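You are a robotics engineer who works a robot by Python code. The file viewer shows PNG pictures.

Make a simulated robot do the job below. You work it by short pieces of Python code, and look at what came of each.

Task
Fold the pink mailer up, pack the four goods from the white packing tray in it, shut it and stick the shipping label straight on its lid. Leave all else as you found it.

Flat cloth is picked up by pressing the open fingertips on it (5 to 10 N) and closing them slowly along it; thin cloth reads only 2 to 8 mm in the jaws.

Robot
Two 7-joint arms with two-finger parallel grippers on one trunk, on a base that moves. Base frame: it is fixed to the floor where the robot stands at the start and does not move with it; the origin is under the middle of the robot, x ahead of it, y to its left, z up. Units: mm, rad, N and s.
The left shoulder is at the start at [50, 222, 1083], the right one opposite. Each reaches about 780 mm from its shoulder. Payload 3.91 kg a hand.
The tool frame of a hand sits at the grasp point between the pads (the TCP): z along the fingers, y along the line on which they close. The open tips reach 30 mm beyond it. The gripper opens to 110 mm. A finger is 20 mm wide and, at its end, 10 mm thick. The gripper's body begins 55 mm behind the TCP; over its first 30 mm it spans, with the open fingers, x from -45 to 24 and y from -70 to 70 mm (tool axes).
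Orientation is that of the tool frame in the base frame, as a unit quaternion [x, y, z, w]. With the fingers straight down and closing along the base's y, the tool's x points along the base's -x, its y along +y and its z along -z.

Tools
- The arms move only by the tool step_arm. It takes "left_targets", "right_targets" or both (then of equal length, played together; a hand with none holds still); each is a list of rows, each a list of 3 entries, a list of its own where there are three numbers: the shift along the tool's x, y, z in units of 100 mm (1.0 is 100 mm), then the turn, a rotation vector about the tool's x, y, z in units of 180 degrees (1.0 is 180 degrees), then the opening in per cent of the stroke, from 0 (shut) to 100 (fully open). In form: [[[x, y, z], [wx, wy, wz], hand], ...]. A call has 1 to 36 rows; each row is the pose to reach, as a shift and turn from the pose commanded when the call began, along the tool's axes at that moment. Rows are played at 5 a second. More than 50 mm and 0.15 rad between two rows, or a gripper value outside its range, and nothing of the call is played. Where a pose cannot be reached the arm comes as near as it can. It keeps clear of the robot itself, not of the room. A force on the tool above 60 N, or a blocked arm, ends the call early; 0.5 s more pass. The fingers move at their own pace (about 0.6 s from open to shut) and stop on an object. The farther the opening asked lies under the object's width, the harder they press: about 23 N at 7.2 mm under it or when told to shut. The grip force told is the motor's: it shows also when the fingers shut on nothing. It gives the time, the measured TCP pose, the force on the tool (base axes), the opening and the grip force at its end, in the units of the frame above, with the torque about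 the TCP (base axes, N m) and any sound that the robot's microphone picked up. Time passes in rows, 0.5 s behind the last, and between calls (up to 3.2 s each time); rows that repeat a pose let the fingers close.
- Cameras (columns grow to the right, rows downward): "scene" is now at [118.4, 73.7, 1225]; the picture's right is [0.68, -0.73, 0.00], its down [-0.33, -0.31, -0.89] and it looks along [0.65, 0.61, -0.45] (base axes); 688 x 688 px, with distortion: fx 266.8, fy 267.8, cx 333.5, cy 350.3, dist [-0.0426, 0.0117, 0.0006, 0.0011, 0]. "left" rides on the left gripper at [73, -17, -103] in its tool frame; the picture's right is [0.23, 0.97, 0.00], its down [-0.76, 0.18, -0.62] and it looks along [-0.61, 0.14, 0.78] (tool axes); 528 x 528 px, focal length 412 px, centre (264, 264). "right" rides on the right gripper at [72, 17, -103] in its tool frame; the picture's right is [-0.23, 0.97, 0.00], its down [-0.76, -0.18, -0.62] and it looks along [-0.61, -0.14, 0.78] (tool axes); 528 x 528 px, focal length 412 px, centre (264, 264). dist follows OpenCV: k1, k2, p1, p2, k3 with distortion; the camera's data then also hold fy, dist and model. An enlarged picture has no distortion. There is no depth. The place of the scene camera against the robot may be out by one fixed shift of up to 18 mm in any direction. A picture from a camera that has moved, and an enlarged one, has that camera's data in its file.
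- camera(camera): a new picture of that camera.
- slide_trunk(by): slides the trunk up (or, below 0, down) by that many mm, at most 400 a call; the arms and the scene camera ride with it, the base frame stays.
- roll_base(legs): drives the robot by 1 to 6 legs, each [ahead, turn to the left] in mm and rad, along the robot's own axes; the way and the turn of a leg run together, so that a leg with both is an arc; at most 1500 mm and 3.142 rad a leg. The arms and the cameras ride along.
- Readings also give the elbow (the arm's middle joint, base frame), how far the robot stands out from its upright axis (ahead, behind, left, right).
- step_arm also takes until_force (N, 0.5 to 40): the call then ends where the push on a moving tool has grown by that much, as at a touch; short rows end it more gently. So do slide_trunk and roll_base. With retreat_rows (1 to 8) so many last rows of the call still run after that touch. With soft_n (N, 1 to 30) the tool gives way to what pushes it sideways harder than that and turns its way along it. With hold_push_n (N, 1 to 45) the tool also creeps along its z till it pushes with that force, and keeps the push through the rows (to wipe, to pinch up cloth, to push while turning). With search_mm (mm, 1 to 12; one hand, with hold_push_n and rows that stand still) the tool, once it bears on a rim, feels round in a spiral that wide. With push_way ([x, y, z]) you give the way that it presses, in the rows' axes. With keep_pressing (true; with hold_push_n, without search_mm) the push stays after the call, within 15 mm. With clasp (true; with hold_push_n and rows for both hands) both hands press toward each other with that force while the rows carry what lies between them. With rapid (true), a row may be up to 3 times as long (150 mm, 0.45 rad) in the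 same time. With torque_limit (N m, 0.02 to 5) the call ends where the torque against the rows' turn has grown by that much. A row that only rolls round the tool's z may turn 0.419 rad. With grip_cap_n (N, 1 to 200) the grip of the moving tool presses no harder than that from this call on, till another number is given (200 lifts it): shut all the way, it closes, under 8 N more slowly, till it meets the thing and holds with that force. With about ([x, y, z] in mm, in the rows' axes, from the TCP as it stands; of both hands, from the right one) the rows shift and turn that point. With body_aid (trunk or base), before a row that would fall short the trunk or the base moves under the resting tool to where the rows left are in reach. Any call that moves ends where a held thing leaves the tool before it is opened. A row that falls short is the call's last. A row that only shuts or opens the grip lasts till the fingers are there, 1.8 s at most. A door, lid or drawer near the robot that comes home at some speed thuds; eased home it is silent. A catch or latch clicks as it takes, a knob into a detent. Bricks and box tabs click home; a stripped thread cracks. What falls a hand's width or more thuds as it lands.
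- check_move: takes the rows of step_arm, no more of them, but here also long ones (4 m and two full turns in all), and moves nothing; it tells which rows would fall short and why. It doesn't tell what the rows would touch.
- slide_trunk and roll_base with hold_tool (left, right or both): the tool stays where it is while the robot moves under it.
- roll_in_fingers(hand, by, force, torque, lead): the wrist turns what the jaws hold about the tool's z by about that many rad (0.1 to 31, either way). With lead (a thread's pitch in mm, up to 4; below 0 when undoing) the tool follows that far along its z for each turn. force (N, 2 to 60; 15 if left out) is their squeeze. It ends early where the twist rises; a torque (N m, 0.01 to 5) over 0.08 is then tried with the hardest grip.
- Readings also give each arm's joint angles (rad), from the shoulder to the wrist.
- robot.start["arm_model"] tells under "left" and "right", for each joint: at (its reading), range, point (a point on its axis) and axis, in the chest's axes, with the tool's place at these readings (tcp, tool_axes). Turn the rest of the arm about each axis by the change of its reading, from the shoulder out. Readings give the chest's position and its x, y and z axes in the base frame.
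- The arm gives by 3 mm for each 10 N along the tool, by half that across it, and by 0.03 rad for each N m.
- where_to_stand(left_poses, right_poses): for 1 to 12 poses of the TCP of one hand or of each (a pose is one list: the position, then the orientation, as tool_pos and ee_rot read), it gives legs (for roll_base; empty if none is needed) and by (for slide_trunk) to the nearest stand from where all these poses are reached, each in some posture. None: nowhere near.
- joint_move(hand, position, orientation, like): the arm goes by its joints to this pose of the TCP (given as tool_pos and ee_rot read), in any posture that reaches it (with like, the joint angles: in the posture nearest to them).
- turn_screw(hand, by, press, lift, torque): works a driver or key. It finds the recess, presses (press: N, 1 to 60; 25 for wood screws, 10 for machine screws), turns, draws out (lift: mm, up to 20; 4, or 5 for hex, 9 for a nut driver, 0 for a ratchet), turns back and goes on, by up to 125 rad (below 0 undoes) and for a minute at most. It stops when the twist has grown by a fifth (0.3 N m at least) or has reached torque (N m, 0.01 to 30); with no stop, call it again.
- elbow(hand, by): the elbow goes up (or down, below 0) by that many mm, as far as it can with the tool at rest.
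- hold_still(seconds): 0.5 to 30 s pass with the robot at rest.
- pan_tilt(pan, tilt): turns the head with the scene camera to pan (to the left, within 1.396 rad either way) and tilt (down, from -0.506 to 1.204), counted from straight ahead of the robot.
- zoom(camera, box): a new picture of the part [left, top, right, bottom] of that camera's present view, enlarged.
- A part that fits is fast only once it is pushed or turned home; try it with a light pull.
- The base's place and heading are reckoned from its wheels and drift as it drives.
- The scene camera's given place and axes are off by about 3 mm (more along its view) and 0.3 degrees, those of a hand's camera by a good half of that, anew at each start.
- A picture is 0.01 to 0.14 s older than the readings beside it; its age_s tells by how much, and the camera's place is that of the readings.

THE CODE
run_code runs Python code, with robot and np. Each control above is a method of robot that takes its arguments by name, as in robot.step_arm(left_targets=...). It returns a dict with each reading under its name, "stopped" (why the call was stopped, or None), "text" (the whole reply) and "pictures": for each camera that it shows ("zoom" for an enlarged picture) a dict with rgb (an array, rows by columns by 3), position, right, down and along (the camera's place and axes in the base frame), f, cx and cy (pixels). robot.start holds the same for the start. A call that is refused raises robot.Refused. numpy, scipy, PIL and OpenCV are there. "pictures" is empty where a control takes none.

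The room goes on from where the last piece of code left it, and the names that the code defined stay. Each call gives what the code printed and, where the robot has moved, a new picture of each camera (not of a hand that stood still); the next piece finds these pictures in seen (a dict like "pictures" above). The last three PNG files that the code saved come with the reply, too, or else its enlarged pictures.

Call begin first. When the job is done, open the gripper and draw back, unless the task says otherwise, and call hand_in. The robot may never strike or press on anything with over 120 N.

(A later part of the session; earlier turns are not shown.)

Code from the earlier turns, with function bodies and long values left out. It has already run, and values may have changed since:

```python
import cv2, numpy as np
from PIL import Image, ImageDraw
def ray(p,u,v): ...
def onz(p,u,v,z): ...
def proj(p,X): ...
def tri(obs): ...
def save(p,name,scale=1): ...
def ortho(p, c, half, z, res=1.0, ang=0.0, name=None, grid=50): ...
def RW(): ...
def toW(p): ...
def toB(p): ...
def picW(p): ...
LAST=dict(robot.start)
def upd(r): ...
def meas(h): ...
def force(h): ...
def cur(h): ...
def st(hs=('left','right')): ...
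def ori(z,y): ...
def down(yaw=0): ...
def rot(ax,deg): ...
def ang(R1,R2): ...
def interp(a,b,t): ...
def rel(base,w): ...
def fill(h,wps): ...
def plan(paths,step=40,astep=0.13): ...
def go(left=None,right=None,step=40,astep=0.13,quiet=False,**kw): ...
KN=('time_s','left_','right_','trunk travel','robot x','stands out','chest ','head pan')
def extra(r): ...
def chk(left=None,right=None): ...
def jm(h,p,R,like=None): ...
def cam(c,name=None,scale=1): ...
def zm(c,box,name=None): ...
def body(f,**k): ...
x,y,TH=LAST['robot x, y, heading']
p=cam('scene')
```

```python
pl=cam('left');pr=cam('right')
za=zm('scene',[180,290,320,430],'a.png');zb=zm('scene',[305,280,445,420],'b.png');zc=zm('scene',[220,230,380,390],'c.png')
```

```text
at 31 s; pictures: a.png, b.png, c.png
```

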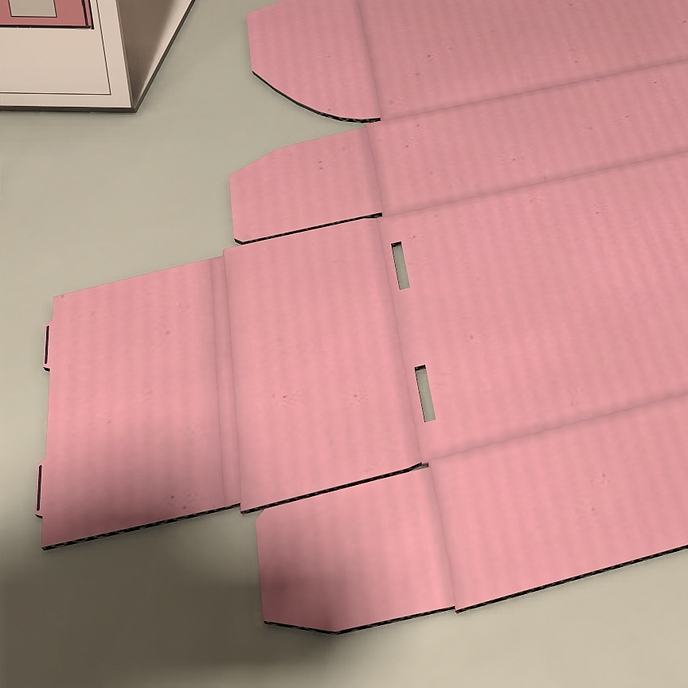

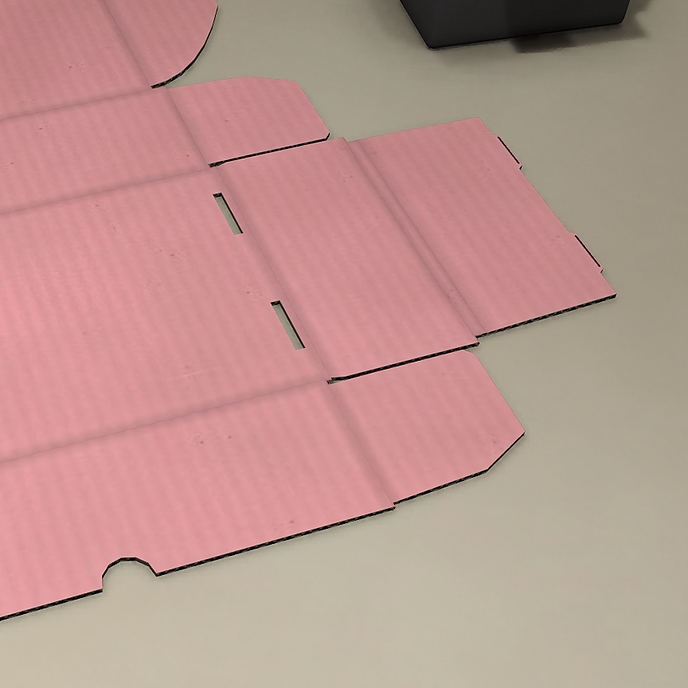

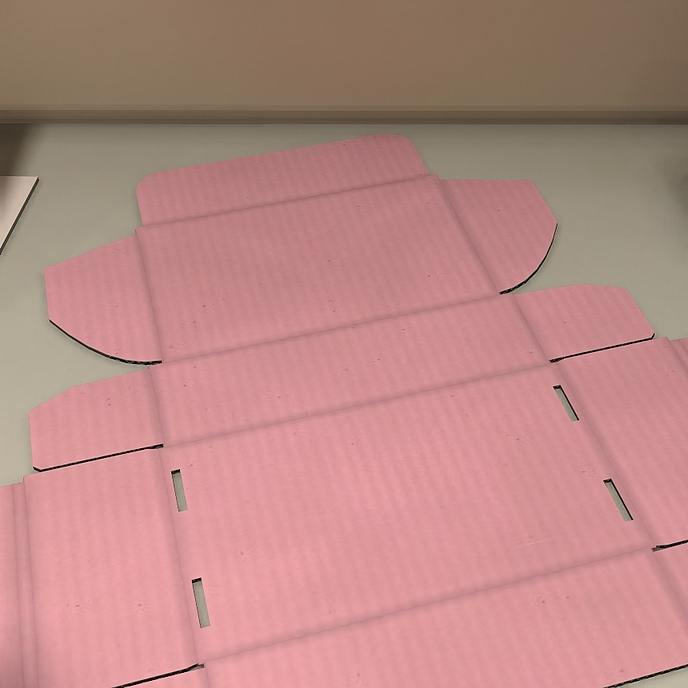

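```python
zl=zm('left',[100,20,320,240],'a.png');zd=zm('scene',[370,225,450,305],'b.png');zt=zm('left',[328,100,528,300],'c.png')
```

```text
at 31 s; pictures: a.png, b.png, c.png
```

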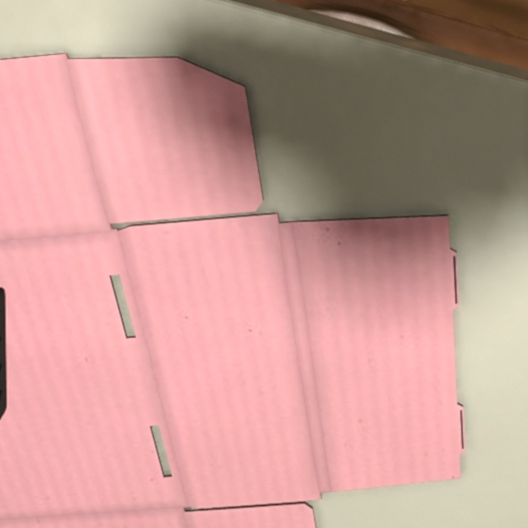

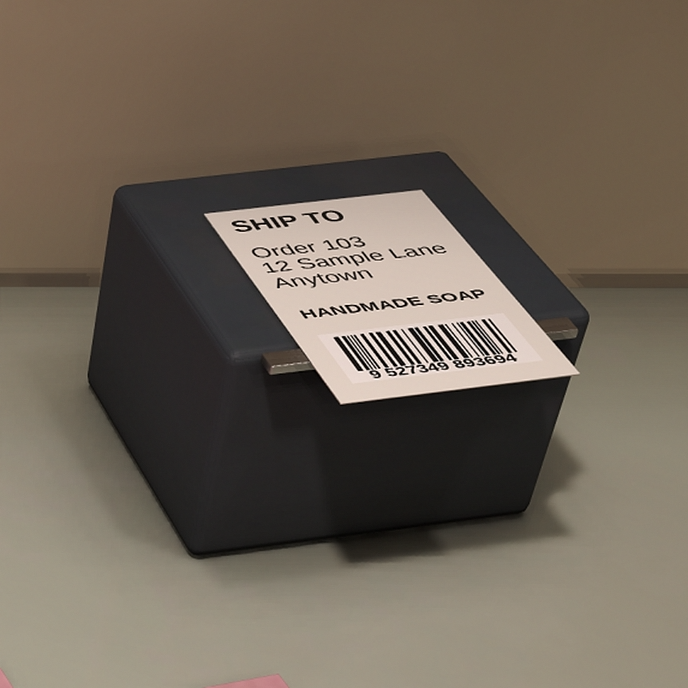

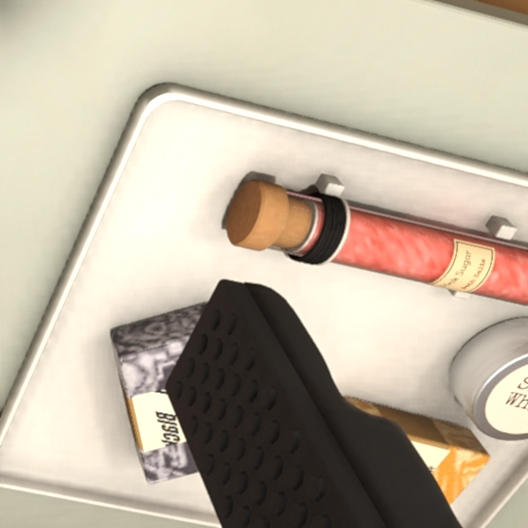

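```python
go(right=[([430,-250,1000],down(),0),([430,-250,925],down(),0)])
go(right=[([430,-250,885],down(),0)],step=2,until_force=3)
body('hold_still',seconds=0.5);st(['right']);print(LAST['text'])
p=cam('scene');tip=meas('right')[0]+meas('right')[1][:,2]*30;uv=proj(p,tip)[0];print(uv)
zz=zm('scene',[uv[0]-40,uv[1]-55,uv[0]+40,uv[1]+25],'a.png');print(proj(zz,tip))
```

```text
>> right joints allow a turn about the tool's z of: [2.094, -3.84]
right p [ 430.5 -252.7  923.6] z [-0. -0. -1.] y [ 0.  1. -0.] F [0.2 0.  0.2] w 0.4 gf 16.6 elb [ 237. -452. 1190.]
  >> right joints allow a turn about the tool's z of: [2.094, -3.84] | stopped in row 19 (right hand): the force on the tool changed by as much as was asked; the commanded pose now lies on the row's line, as far along as the tool got
STOPPED stopped in row 19 (right hand): the force on the tool changed by as much as was asked; the commanded pose now lies on the row's line, as far along as the tool got
right p [ 428.8 -250.9  890.2] z [-0. -0. -1.] y [ 0.  1. -0.] F [-0.3  0.8  0.2] w 0.4 gf 16.5 elb [ 241. -447. 1174.]
right p [ 428.9 -249.8  890.3] z [-0. -0. -1.] y [ 0.  1. -0.] F [-0.3 -0.3 -0.4] w 0.4 gf 15.9 elb [ 241. -447. 1174.]
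time_s: 37.7
left_tool_pos: [76.3, 709.9, 1201.9]
left_ee_rot: [-0.226, 0.974, 0.0, 0.001]
left_contact_force: [0.4, 0.4, 0.5]
left_mean force: [0.1, -0.27, 0.01]
left_wrist_torque: [-0.01, -0.01, -0.01]
left_grip_width: 110.0
left_gripper_force: 0.0
left_joint angles: [-0.246, 2.353, 0.661, 2.049, 2.368, -1.461, 0.798]
left_elbow: [-203.4, 788.7, 1406.1]
right_tool_pos: [373.8, 319.5, 890.3]
right_ee_rot: [-0.225, 0.974, -0.001, -0.002]
right_contact_force: [-0.1, -0.4, -0.4]
right_mean force: [-0.18, -0.32, 0.25]
right_wrist_torque: [0.0, 0.02, 0.0]
right_grip_width: 0.4
right_gripper_force: 15.9
right_joint angles: [1.447, 0.941, -1.812, 1.792, 1.421, -1.258, 0.883]
right_elbow: [291.9, 60.1, 1174.5]
trunk travel left (down, up): [-443.0, 40.0]
robot x, y, heading: [-121.2, 355.4, 0.455]
stands out: [475.0, 293.0, 498.0, 519.0]
chest position: [-121.2, 358.5, 1200.2]
chest axes: [[0.8982, 0.4396, 0.0], [-0.4396, 0.8982, 0.0], [0.0, 0.0, 1.0]]
head pan, tilt: [0.0, 0.85]
[459.922 385.621]
[[341.151 469.301]]
at 38 s; pictures: scene, right, a.png
```

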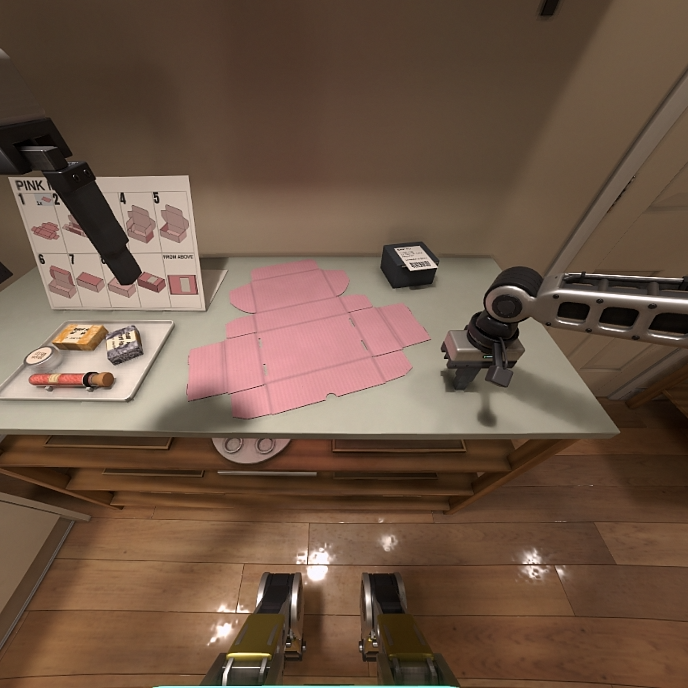

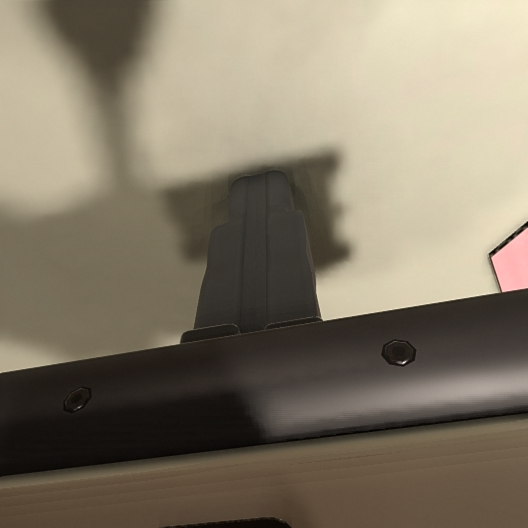

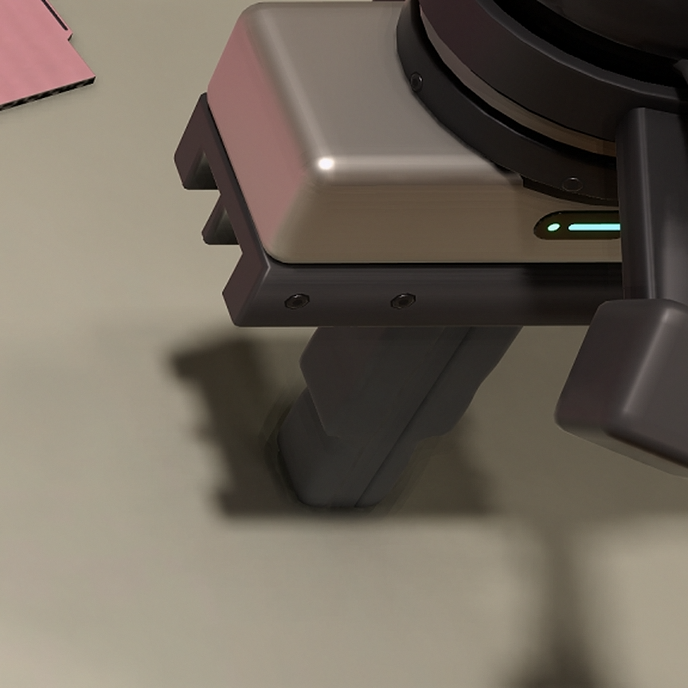

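```python
for z in (890,889,888,887):
    go(right=[([429,-250,z],down(),0)]*3,quiet=True); print(z,meas('right')[0],LAST.get('right_mean force'))
go(right=[([429,-250,960],down(),0)])
```

```text
>> right joints allow a turn about the tool's z of: [2.094, -3.84]
890 [ 429.136 -250.36   890.5  ] [0.1, 0.06, 0.26]
  >> right joints allow a turn about the tool's z of: [2.094, -3.84]
889 [ 429.046 -250.317  890.3  ] [0.25, 0.0, 2.4]
  >> right joints allow a turn about the tool's z of: [2.094, -3.84]
888 [ 429.046 -250.317  890.3  ] [-0.31, -0.23, 5.13]
  >> right joints allow a turn about the tool's z of: [2.094, -3.84]
887 [ 429.046 -250.317  890.3  ] [-0.43, -0.4, 6.81]
  >> right joints allow a turn about the tool's z of: [2.094, -3.84]
right p [ 428.7 -250.1  960.9] z [ 0.01 -0.   -1.  ] y [ 0.  1. -0.] F [-0.7 -0.  -0.9] w 0.4 gf 16.5 elb [ 232. -458. 1193.]
at 41 s; pictures: scene, right
```

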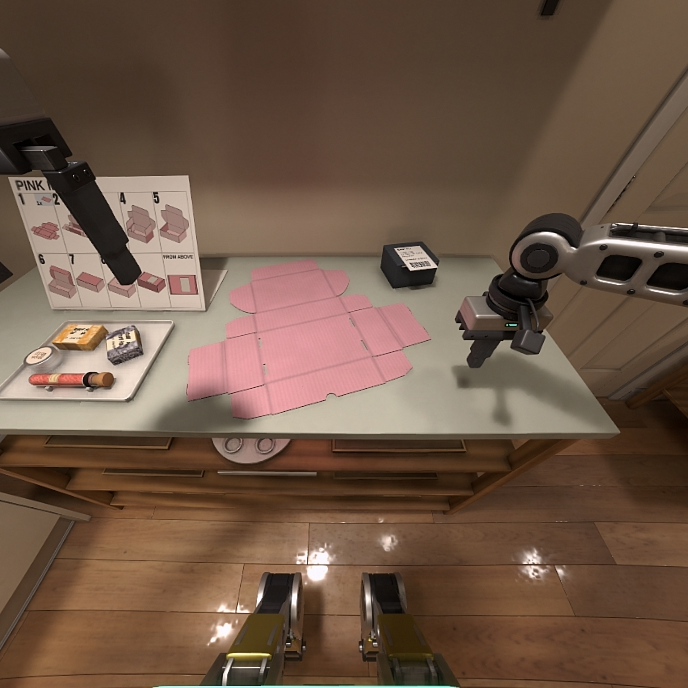

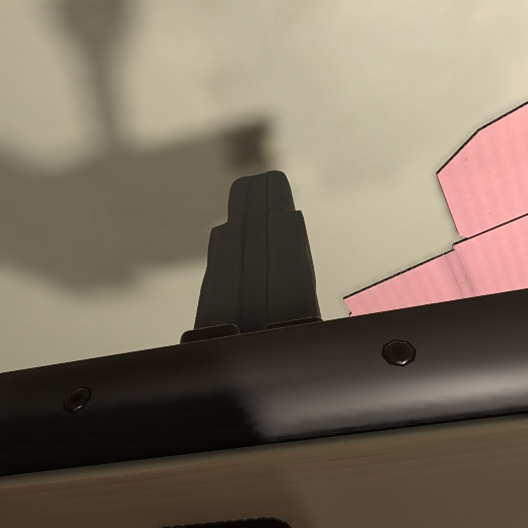

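```python
ZT=860.3
_ex=extra
def extra(r): return ' | '.join(l for l in r['text'].split('\n') if l.strip() and not l.startswith(KN) and 'joints allow' not in l)
go(left=[([470,200,1080],down(0),110)],right=[([520,-110,1080],down(0),110)])
pl=cam('left');pr=cam('right');ps=cam('scene')
a=ortho(pl,(530,50),330,ZT+3,res=0.66,name='a.png');b=ortho(pr,(530,50),330,ZT+3,res=0.66,name='b.png')
c=ortho(za,(530,50),330,ZT+3,res=0.66);d=ortho(zb,(530,50),330,ZT+3,res=0.66);e=ortho(zc,(530,50),330,ZT+3,res=0.66)
Image.fromarray(np.maximum(np.maximum(c,d),e)).save('c.png')
```

```text
left p [ 469.   201.2 1078.9] z [ 0. -0. -1.] y [-0.  1. -0.] F [ 0.8 -0.7 -1. ] w 110.0 gf 0.1 elb [ 260.  385. 1346.]
right p [ 518.6 -109.4 1081.2] z [-0.  0. -1.] y [-0.  1.  0.] F [ 0.8 -0.   0.3] w 110.0 gf 0.1 elb [ 326. -323. 1248.]
at 43 s; pictures: scene, right, left, a.png, b.png, c.png
```

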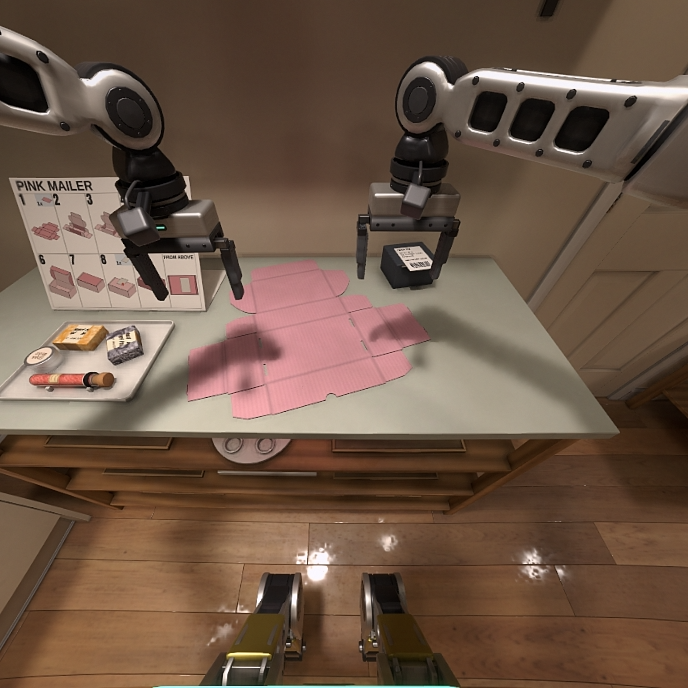

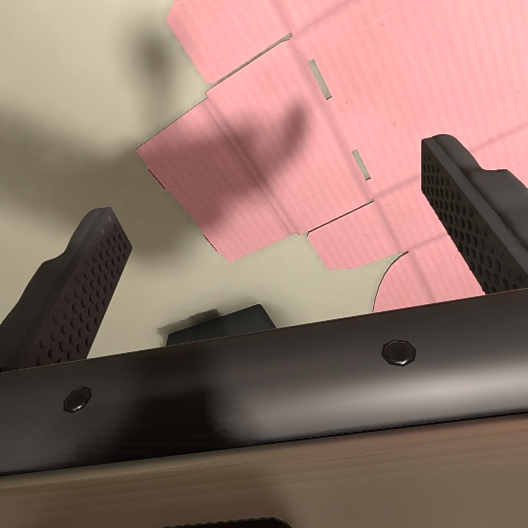

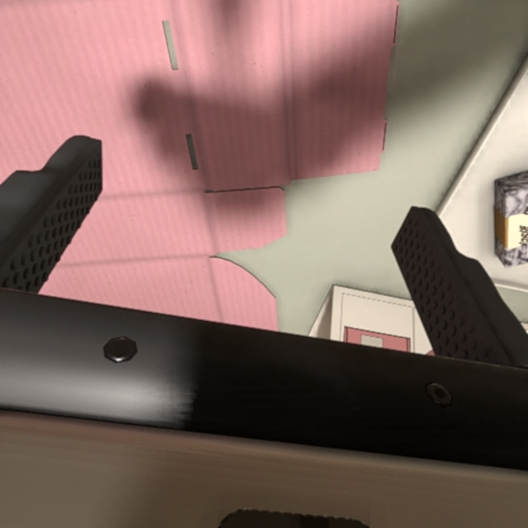

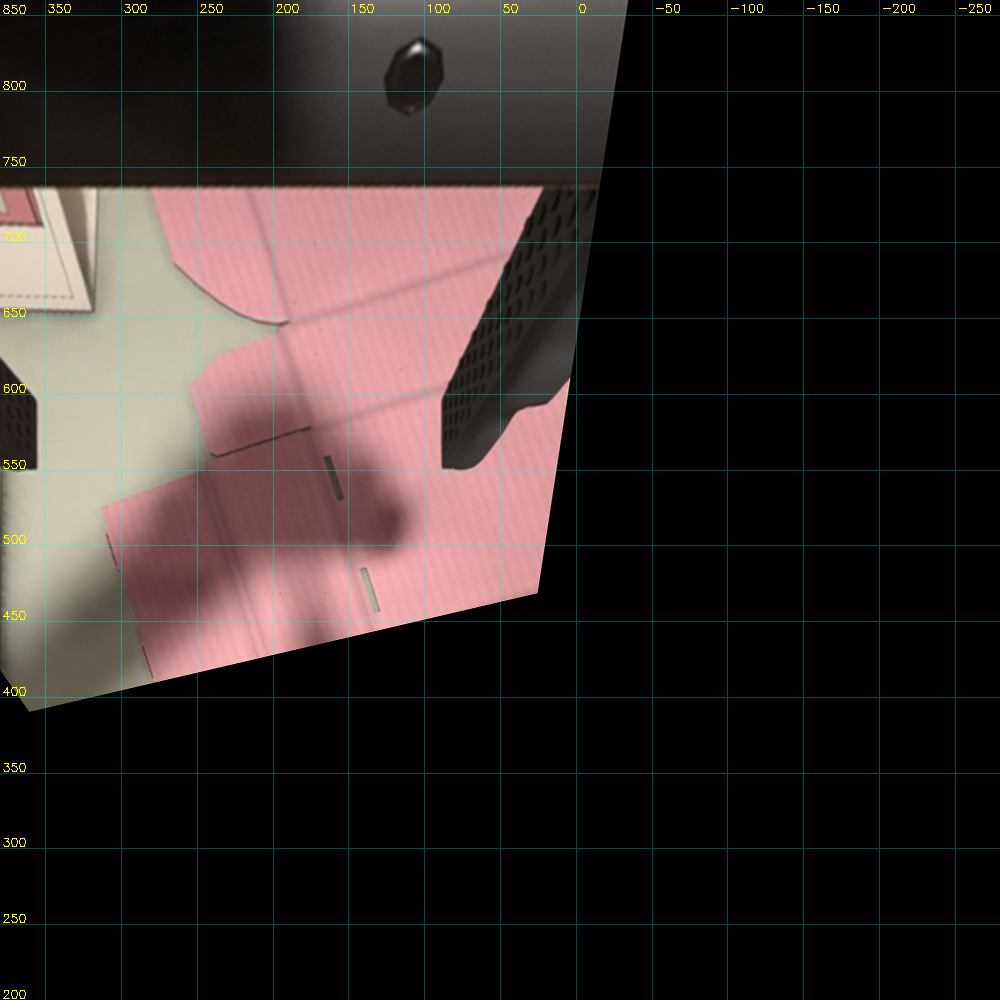

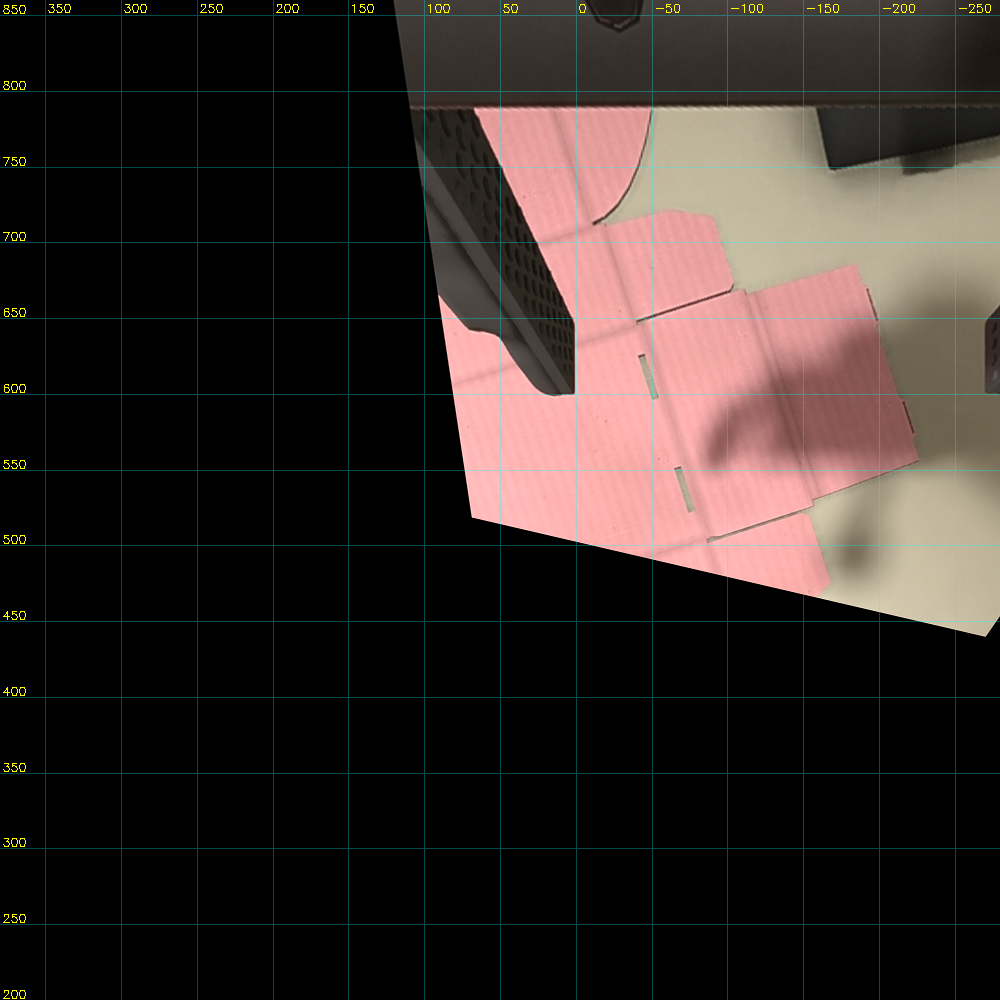

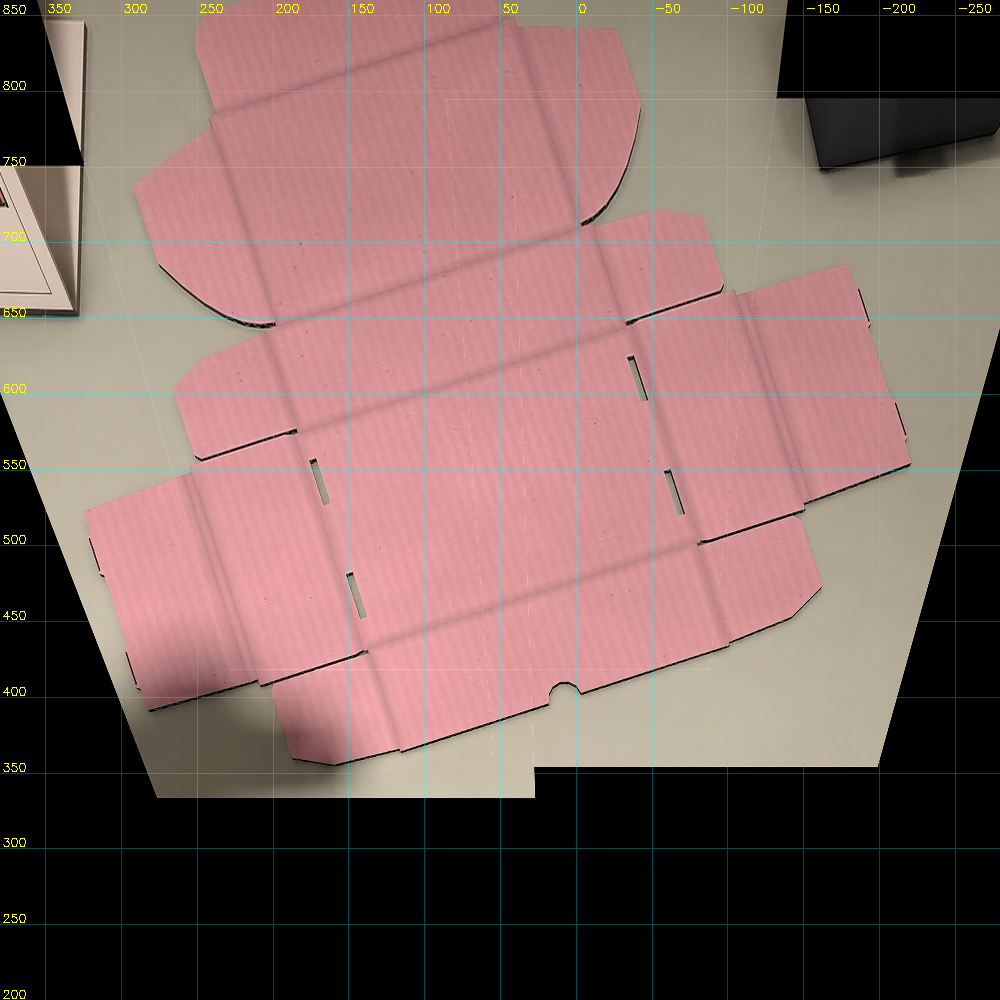

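```python
from scipy.optimize import least_squares
def o2w(u,v,c=(530,50),res=0.66,n=1000): return np.array([c[0]+(n/2-v)*res,c[1]+(n/2-u)*res,ZT+3])
prs=[((334,478),(320,482)),((370,590),(357,596)),((648,377),(637,378)),((684,489),(674,492)),((918,461),(910,464)),((103,507),(85,511)),((290,322),(275,324)),((594,223),(582,224))]
o=za['position']
def res_(s):
    out=[]
    for a,b in prs:
        d=o2w(*b)-o; oo=o+s; X=oo+d*(ZT+3-oo[2])/d[2]; out+=list((X-o2w(*a))[:2])
    return out
f=least_squares(res_,np.zeros(3));print(f.x,np.array(f.fun).round(1))
SOFF=f.x.copy()
def cam(c,name=None,scale=1):
    p=picW(robot.camera(camera=c)['pictures'][c])
    if c=='scene': p['position']=p['position']+SOFF
    if name: save(p,name,scale)
    return p
def zm(c,box,name=None):
    p=picW(robot.zoom(camera=c,box=list(map(float,box)))['pictures']['zoom'])
    if c=='scene': p['position']=p['position']+SOFF
    if name: save(p,name)
    return p
for q in (za,zb,zc): q['position']=q['position']+SOFF
cc=np.mean([o2w(*a) for a,b in prs[:4]],0);print(cc)
A=np.radians(18.0);c2=cc[:2]+100*np.array([np.cos(A),np.sin(A)])
im=np.maximum.reduce([ortho(q,c2,300,ZT+3,res=0.5,ang=A) for q in(za,zb,zc)])
im=im.copy();ov=im.copy()
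for k in range(0,1200,100):
    cv2.line(ov,(0,k),(1200,k),(0,255,255),1);cv2.line(ov,(k,0),(k,1200),(0,255,255),1)
im=cv2.addWeighted(im,.8,ov,.2,0)
for k in range(0,1200,100):
    cv2.putText(im,'%d'%(400-k/2),(2,k-2),0,0.4,(255,255,0),1);cv2.putText(im,'%d'%(300-k/2),(k+2,12),0,0.4,(255,255,0),1)
Image.fromarray(im).save('a.png')
```

```text
[ 7.141 -7.633 -5.185] [-0.3 -0.3 -0.7 -0.7  0.9  0.1  0.4 -0.2  0.2  0.3 -0.1  0.5 -0.2 -0.  -0.3  0.4]
[540.89  44.06 863.3 ]
at 43 s; pictures: a.png
```

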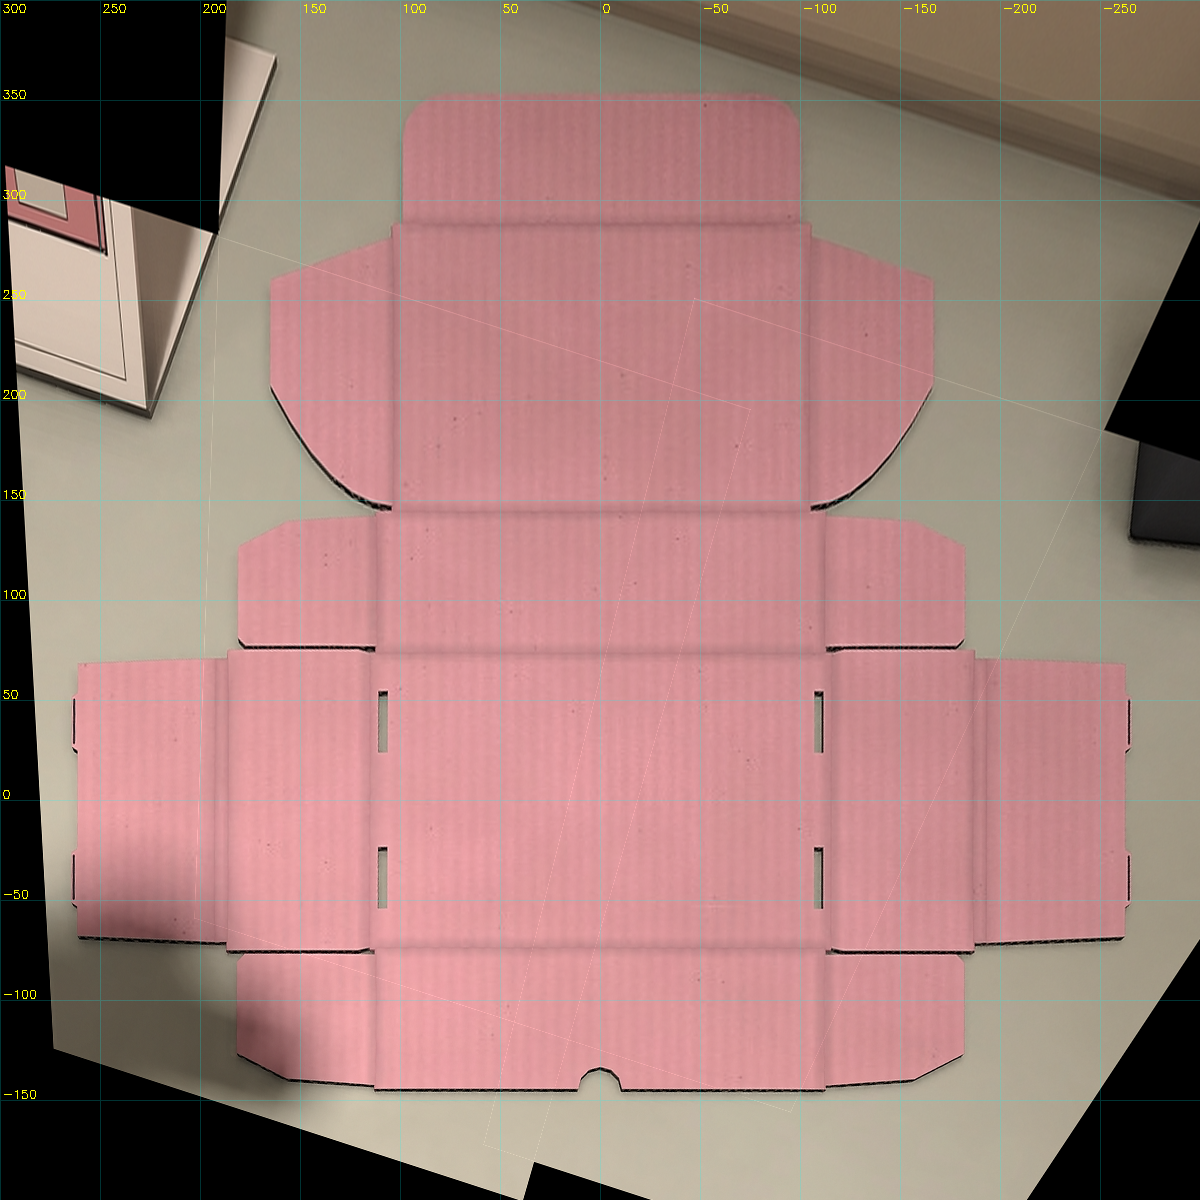

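```python
go(left=[([400,330,1100],down(0),110)],right=[([541,44,1000],down(18),100)])
go(right=[([541,44,905],down(18),100)])
go(right=[([541,44,885],down(18),100)],step=2,until_force=3)
z0=meas('right')[0][2];print(z0)
go(right=[([541,44,z0-3],down(18),100)]*3);print(LAST.get('right_mean force'))
```

```text
left p [ 399.4  333.4 1098.6] z [ 0. -0. -1.] y [-0.  1. -0.] F [ 0.   0.8 -0.7] w 110.0 gf 0.0 elb [ 157.  481. 1311.]
right p [542.1  42.2 998.7] z [-0. -0. -1.] y [-0.31  0.95 -0.  ] F [ 0.8  0.1 -0.5] w 99.9 gf 0.1 elb [ 347. -167. 1201.]
right p [541.5  43.8 904. ] z [ 0.  0. -1.] y [-0.31  0.95  0.  ] F [-0.3  0.4 -1.1] w 99.9 gf 0.1 elb [ 340. -155. 1152.]
  >> stopped in row 9 (right hand): the force on the tool changed by as much as was asked; the commanded pose now lies on the row's line, as far along as the tool got
STOPPED stopped in row 9 (right hand): the force on the tool changed by as much as was asked; the commanded pose now lies on the row's line, as far along as the tool got
right p [542.1  44.  891.7] z [ 0.  0. -1.] y [-0.31  0.95  0.  ] F [-0.3  0.3  0.3] w 99.9 gf 0.0 elb [ 335. -151. 1145.]
891.7
right p [541.8  44.  891.7] z [ 0.  0. -1.] y [-0.31  0.95  0.  ] F [0.9 0.5 6.5] w 99.9 gf 0.0 elb [ 336. -153. 1146.]
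[0.73, 0.26, 5.67]
at 49 s; pictures: scene, right, left
```

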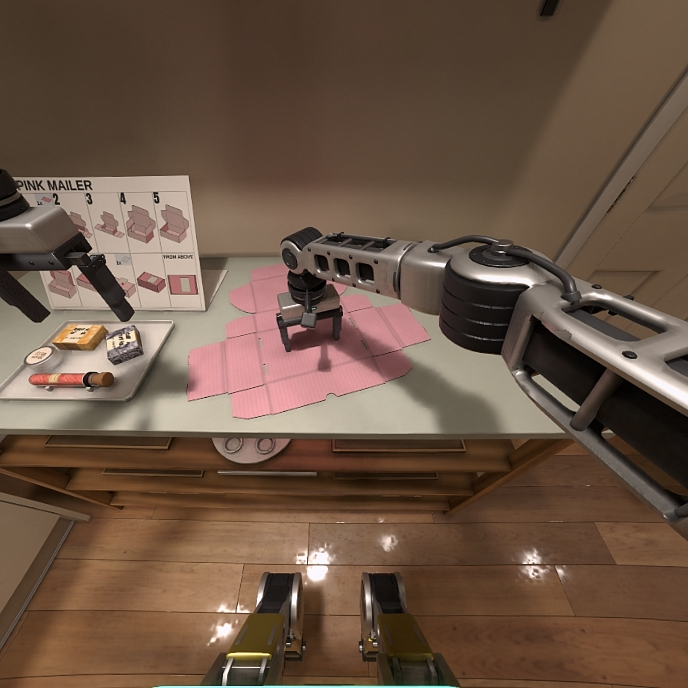

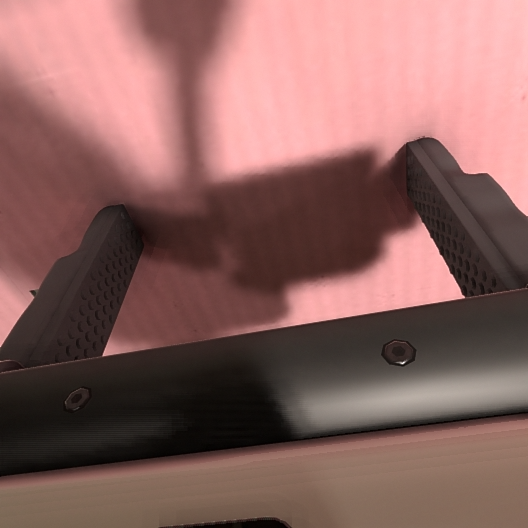

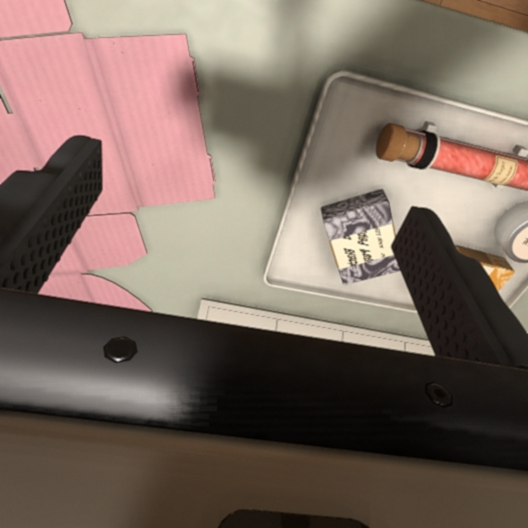

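```python
go(right=[([515,34,888],down(12),100),([490,25,888],down(0),100)],step=4,astep=0.025)
go(right=[([490,25,930],down(0),100),([430,-200,1060],down(0),100)])
def top(c=(560,25),half=350,z=None,name='a.png',box=[170,230,470,530],res=0.7):
    p=zm('scene',box);ortho(p,c,half,ZT+1.5 if z is None else z,res=res,name=name);return p
pz=top()
```

```text
right p [489.3  24.4 892.6] z [ 0.01  0.   -1.  ] y [-0.  1.  0.] F [2.1 0.6 8.6] w 99.9 gf 0.1 elb [ 346. -218. 1151.]
right p [ 426.9 -200.4 1058.9] z [ 0.  0. -1.] y [-0.  1.  0.] F [ 0.2 -0.2  0.5] w 99.9 gf 0.1 elb [ 253. -436. 1234.]
at 55 s; pictures: scene, right, a.png
```

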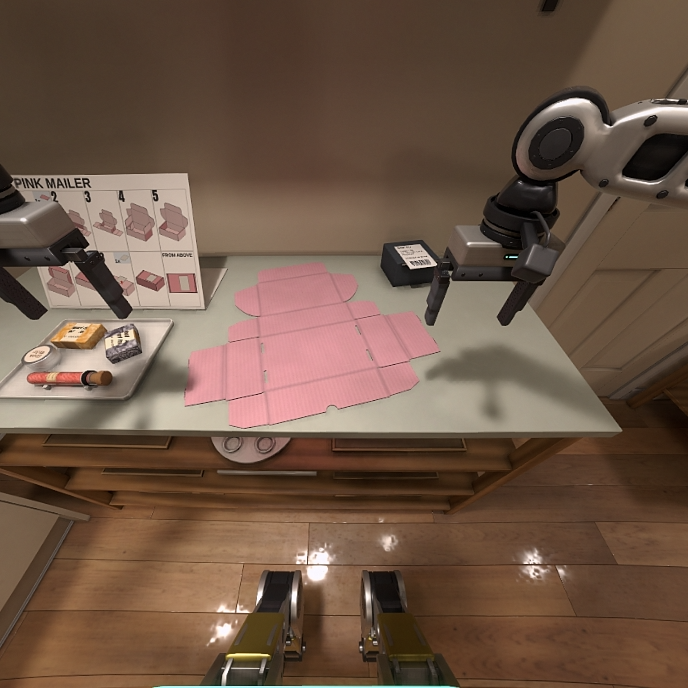

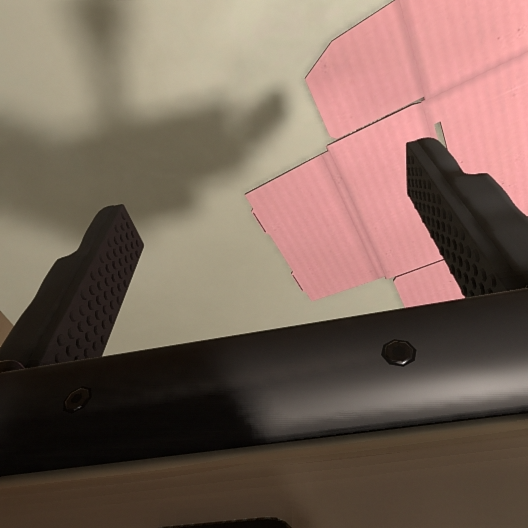

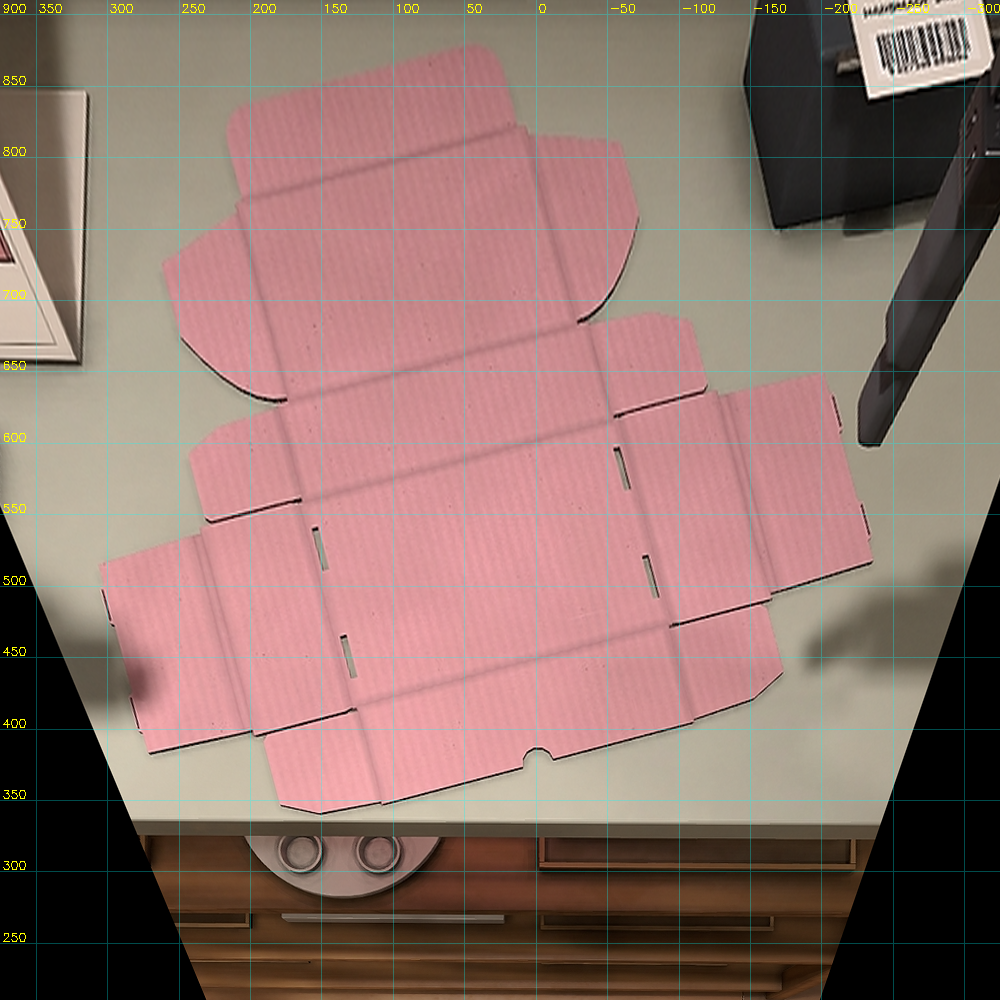

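```python
T=1.5
def mir(poly,s): return [(u,v*s) for u,v in poly]
PAN={} # name:(parent, hinge point(u,v), hinge outward dir, polygon)
PAN['base']=(None,None,None,[(-73.5,-116),(-73.5,116),(73.5,116),(73.5,-116)])
PAN['F']=('base',(-73.5,0),(-1,0),[(-73.5,-112.5),(-144,-112.5),(-144,-11),(-135,-6),(-135,6),(-144,11),(-144,112.5),(-73.5,112.5)])
PAN['B']=('base',(73.5,0),(1,0),[(73.5,-112.5),(144,-112.5),(144,112.5),(73.5,112.5)])
PAN['lid']=('B',(144,0),(1,0),[(144,-104),(288,-104),(288,104),(144,104)])
PAN['tuck']=('lid',(288,0),(1,0),[(288,-99),(338,-99),(349,-94),(354,-83),(354,83),(349,94),(338,99),(288,99)])
for n,s in(('L',1),('R',-1)):
    PAN['eF'+n]=('F',(0,112.5*s),(0,s),mir([(-77,112.5),(-77,178),(-80,181),(-127,181),(-139,156),(-142,112.5)],s))
    PAN['eB'+n]=('B',(0,112.5*s),(0,s),mir([(77,112.5),(77,178),(80,181),(127,181),(139,156),(142,112.5)],s))
    PAN['S'+n]=('base',(0,116*s),(0,s),mir([(-75,116),(-75,186.5),(75,186.5),(75,116)],s))
    PAN['T'+n]=('S'+n,(0,186.5*s),(0,s),mir([(-71,186.5),(-71,193),(71,193),(71,186.5)],s))
    PAN['I'+n]=('T'+n,(0,193*s),(0,s),mir([(-71,193),(-68.5,262),(-53,262),(-51,264.5),(-27,264.5),(-25,262),(25,262),(27,264.5),(51,264.5),(53,262),(68.5,262),(71,193)],s))
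    PAN['d'+n]=('lid',(0,104*s),(0,s),mir([(147,104),(149,118),(158,132),(178,149),(207,165.5),(260,165.5),(282,104)],s))
BX=dict(x=515.,y=38.,a=15.)
AN={k:0. for k in PAN}
def Tbox(bx=None):
    bx=bx or BX;M=np.eye(4);M[:3,:3]=rot('z',bx['a']);M[:3,3]=[bx['x'],bx['y'],ZT+T/2];return M
def Tpan(n,an=None,bx=None):
    an=an or AN;par,hp,od,_=PAN[n]
    if par is None: return Tbox(bx)
    ax=np.cross([*od,0],[0,0,1]);M=np.eye(4);M[:3,:3]=rot(ax,an[n]);h=np.array([*hp,0.]);M[:3,3]=h-M[:3,:3]@h
    return Tpan(par,an,bx)@M
def PP(n,u,v,w=0,an=None,bx=None): return (Tpan(n,an,bx)@np.array([u,v,w,1.]))[:3]
def B(u,v,h): return np.array([BX['x'],BX['y'],ZT])+rot('z',BX['a'])@np.array([u,v,h],float)
def RB(R): return rot('z',BX['a'])@R
def inB(X): return rot('z',-BX['a'])@(np.array(X)-[BX['x'],BX['y'],ZT])
def overlay(p,name=None,an=None,bx=None,only=None,scale=1):
    im=np.ascontiguousarray(p['rgb']).copy()
    if scale!=1: im=cv2.resize(im,None,fx=scale,fy=scale,interpolation=cv2.INTER_CUBIC)
    for n in (only or PAN):
        X=np.array([PP(n,u,v,0,an,bx) for u,v in PAN[n][3]])
        if np.min((X-p['position'])@p['along'])<10: continue
        uv=(proj(p,X)+0.5)*scale-0.5
        cv2.polylines(im,[np.round(uv*16).astype(np.int32)],True,(0,255,255),1,cv2.LINE_AA,4)
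    if name: Image.fromarray(im).save(name)
    return im
def fitpose(p,pts,h=T):
    "pts: [((u,v),(px,py))] on flat base"
    W=np.array([onz(p,*q,ZT+h)[:2] for _,q in pts]);U=np.array([a for a,_ in pts],float)
    f=least_squares(lambda s:((U@rot('z',s[2])[:2,:2].T+s[:2])-W).ravel(),[BX['x'],BX['y'],BX['a']])
    BX.update(x=f.x[0],y=f.x[1],a=f.x[2]);print(BX,f.fun.round(1))
from scipy.optimize import minimize
from scipy import ndimage as ndi
def pink(rgb):
    r=rgb.astype(float);return ((r[...,0]-r[...,1])/(r[...,0]+20)>0.17)&(r[...,2]>0.88*r[...,1])&(r[...,0]>60)
def sil(p,an=None,bx=None):
    m=np.zeros(p['rgb'].shape[:2],np.uint8)
    for n in PAN:
        M=Tpan(n,an,bx);X=np.array([(M@[u,v,T/2,1])[:3] for u,v in PAN[n][3]]);cv2.fillPoly(m,[np.round(proj(p,X)*16).astype(np.int32)],255,cv2.LINE_AA,4)
    return m/255.
def fitsil(p,keys=(),pose=True):
    pk=pink(p['rgb']).astype(float)
    def un(s):
        an=dict(AN);bx=dict(BX)
        if pose: bx.update(x=s[0],y=s[1],a=s[2]/2)
        for k,v in zip(keys,s[3 if pose else 0:]): an[k]=v
        return an,bx
    s0=np.array(([BX['x'],BX['y'],BX['a']*2] if pose else [])+[AN[k] for k in keys])
    f=minimize(lambda s:np.abs(sil(p,*un(s))-pk).sum(),s0,method='Nelder-Mead',options=dict(initial_simplex=np.vstack([s0,s0+5*np.eye(len(s0))]),xatol=0.1,fatol=1,maxfev=500))
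    an,bx=un(f.x);AN.update(an);BX.update(bx);print({k:round(v,1) for k,v in BX.items()},{k:round(AN[k],1) for k in keys},round(f.fun))
fitsil(pz);overlay(pz,'a.png');
```

```text
{'x': np.float64(516.0), 'y': np.float64(35.4), 'a': np.float64(14.8)} {} 7372
at 55 s; pictures: a.png
```

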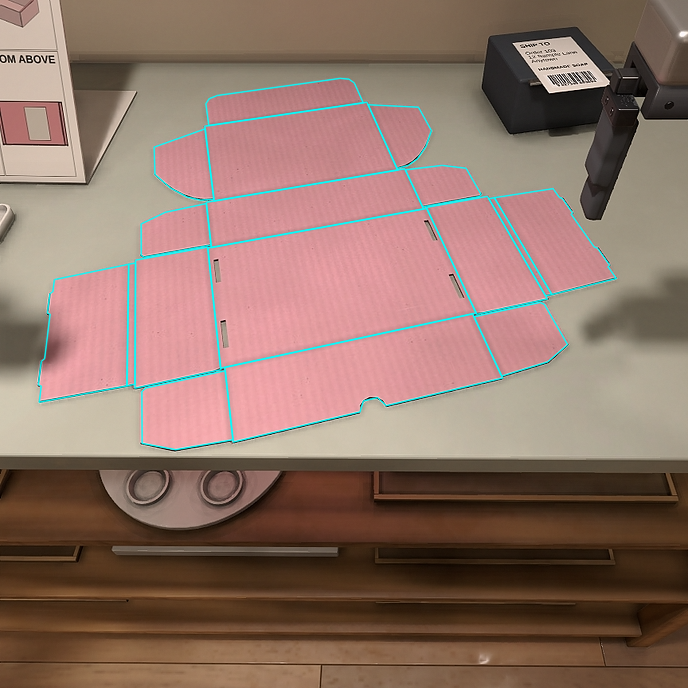

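```python
def mf(h): return RW().T@np.array(LAST.get(h+'_mean force',LAST[h+'_contact_force']))
ZB=ZT+30+T
go(left=[(B(0,160,130),down(0),0),(B(0,160,40),down(0),0)],right=[(B(0,-160,130),down(0),0),(B(0,-160,40),down(0),0)])
go(left=[(B(0,160,27),down(0),0)]*4,right=[(B(0,-160,27),down(0),0)]*4,step=3);print(mf('left'),mf('right'))
b0=dict(BX);tg=dict(x=490,y=25,a=0)
for t in (0.33,0.66,1.0):
    for k in BX: BX[k]=b0[k]+(tg[k]-b0[k])*t
    go(left=[(B(0,160,27),down(0),0)],right=[(B(0,-160,27),down(0),0)],step=4)
```

```text
!! off target left [-1.4  3.1 64.2] 0.002
!! off target right [ 0.1 -0.3 62.8] 0.005
  >> left hand out of reach, approached as far as the arm can: row 6 (row 6: joint 1, 2 at its end (1 is at the shoulder); short by 6.0 mm and 0.0 rad)
left p [473.7 193.2 964.5] z [ 0. -0. -1.] y [-0.  1. -0.] F [-0.1  0.  -0.2] w 0.2 gf 15.9 elb [ 290.  375. 1284.]
right p [ 556.9 -119.6  963.1] z [-0.  0. -1.] y [-0.  1.  0.] F [ 0.3 -0.3 -0.5] w 0.0 gf 18.2 elb [ 338. -304. 1184.]
!! off target left [-3.6  4.3 71.9] 0.002
!! off target right [ 0.1 -0.3 65.2] 0.004
  >> left hand out of reach, approached as far as the arm can: row 3 (row 3: joint 1, 2 at its end (1 is at the shoulder); short by 5.0 mm and 0.0 rad)
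left p [471.5 194.4 959.2] z [ 0. -0. -1.] y [-0.  1. -0.] F [-0.  -0.3  0.6] w 0.2 gf 15.1 elb [ 292.  375. 1283.]
right p [ 556.9 -119.6  952.5] z [-0. -0. -1.] y [-0.  1. -0.] F [-0.3  0.5 -0.3] w 0.0 gf 17.8 elb [ 338. -302. 1180.]
[-0.231 -0.677  0.3  ] [ 0.77  -0.087  5.67 ]
!! off target left [-7.4  5.9 69.4] 0.011
!! off target right [19.9  5.5 57.1] 0.004
  >> left hand out of reach, approached as far as the arm can: row 2 (row 2: joint 1, 2 at its end (1 is at the shoulder); short by 5.0 mm and 0.0 rad)
left p [472.5 195.5 956.7] z [ 0.01 -0.01 -1.  ] y [ 0.    1.   -0.01] F [-0.8  1.5 -0.2] w 0.2 gf 15.4 elb [ 291.  380. 1283.]
right p [ 554.8 -120.2  944.4] z [-0. -0. -1.] y [-0.  1. -0.] F [-0.5  0.  -0.6] w 0.0 gf 18.1 elb [ 339. -310. 1178.]
!! off target left [-12.6   8.9  67.2] 0.013
!! off target right [36.7  8.3 52.6] 0.003
  >> left hand out of reach, approached as far as the arm can: row 2 (row 2: joint 1, 2 at its end (1 is at the shoulder); short by 6.0 mm and 0.0 rad)
left p [472.2 196.8 954.5] z [ 0.01 -0.01 -1.  ] y [ 0.    1.   -0.01] F [-0.4  0.3  0.3] w 0.2 gf 15.7 elb [ 295.  376. 1286.]
right p [ 549.5 -122.6  939.9] z [ 0.  0. -1.] y [-0.  1.  0.] F [ 0.3 -0.6 -0.4] w 0.0 gf 17.7 elb [ 336. -310. 1176.]
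!! off target left [-19.2  10.4  64.5] 0.013
!! off target right [52.6 12.1 45.9] 0.005
  >> left hand out of reach, approached as far as the arm can: row 2 (row 2: joint 1, 2 at its end (1 is at the shoulder); short by 6.0 mm and 0.0 rad)
left p [470.8 195.4 951.8] z [ 0.01 -0.01 -1.  ] y [ 0.    1.   -0.01] F [0.5 0.2 0.1] w 0.2 gf 16.1 elb [ 293.  378. 1284.]
right p [ 542.6 -122.9  933.2] z [ 0. -0. -1.] y [-0.  1. -0.] F [ 0.6  0.  -0.3] w 0.0 gf 17.8 elb [ 333. -312. 1175.]
at 59 s; pictures: scene, right, left
```

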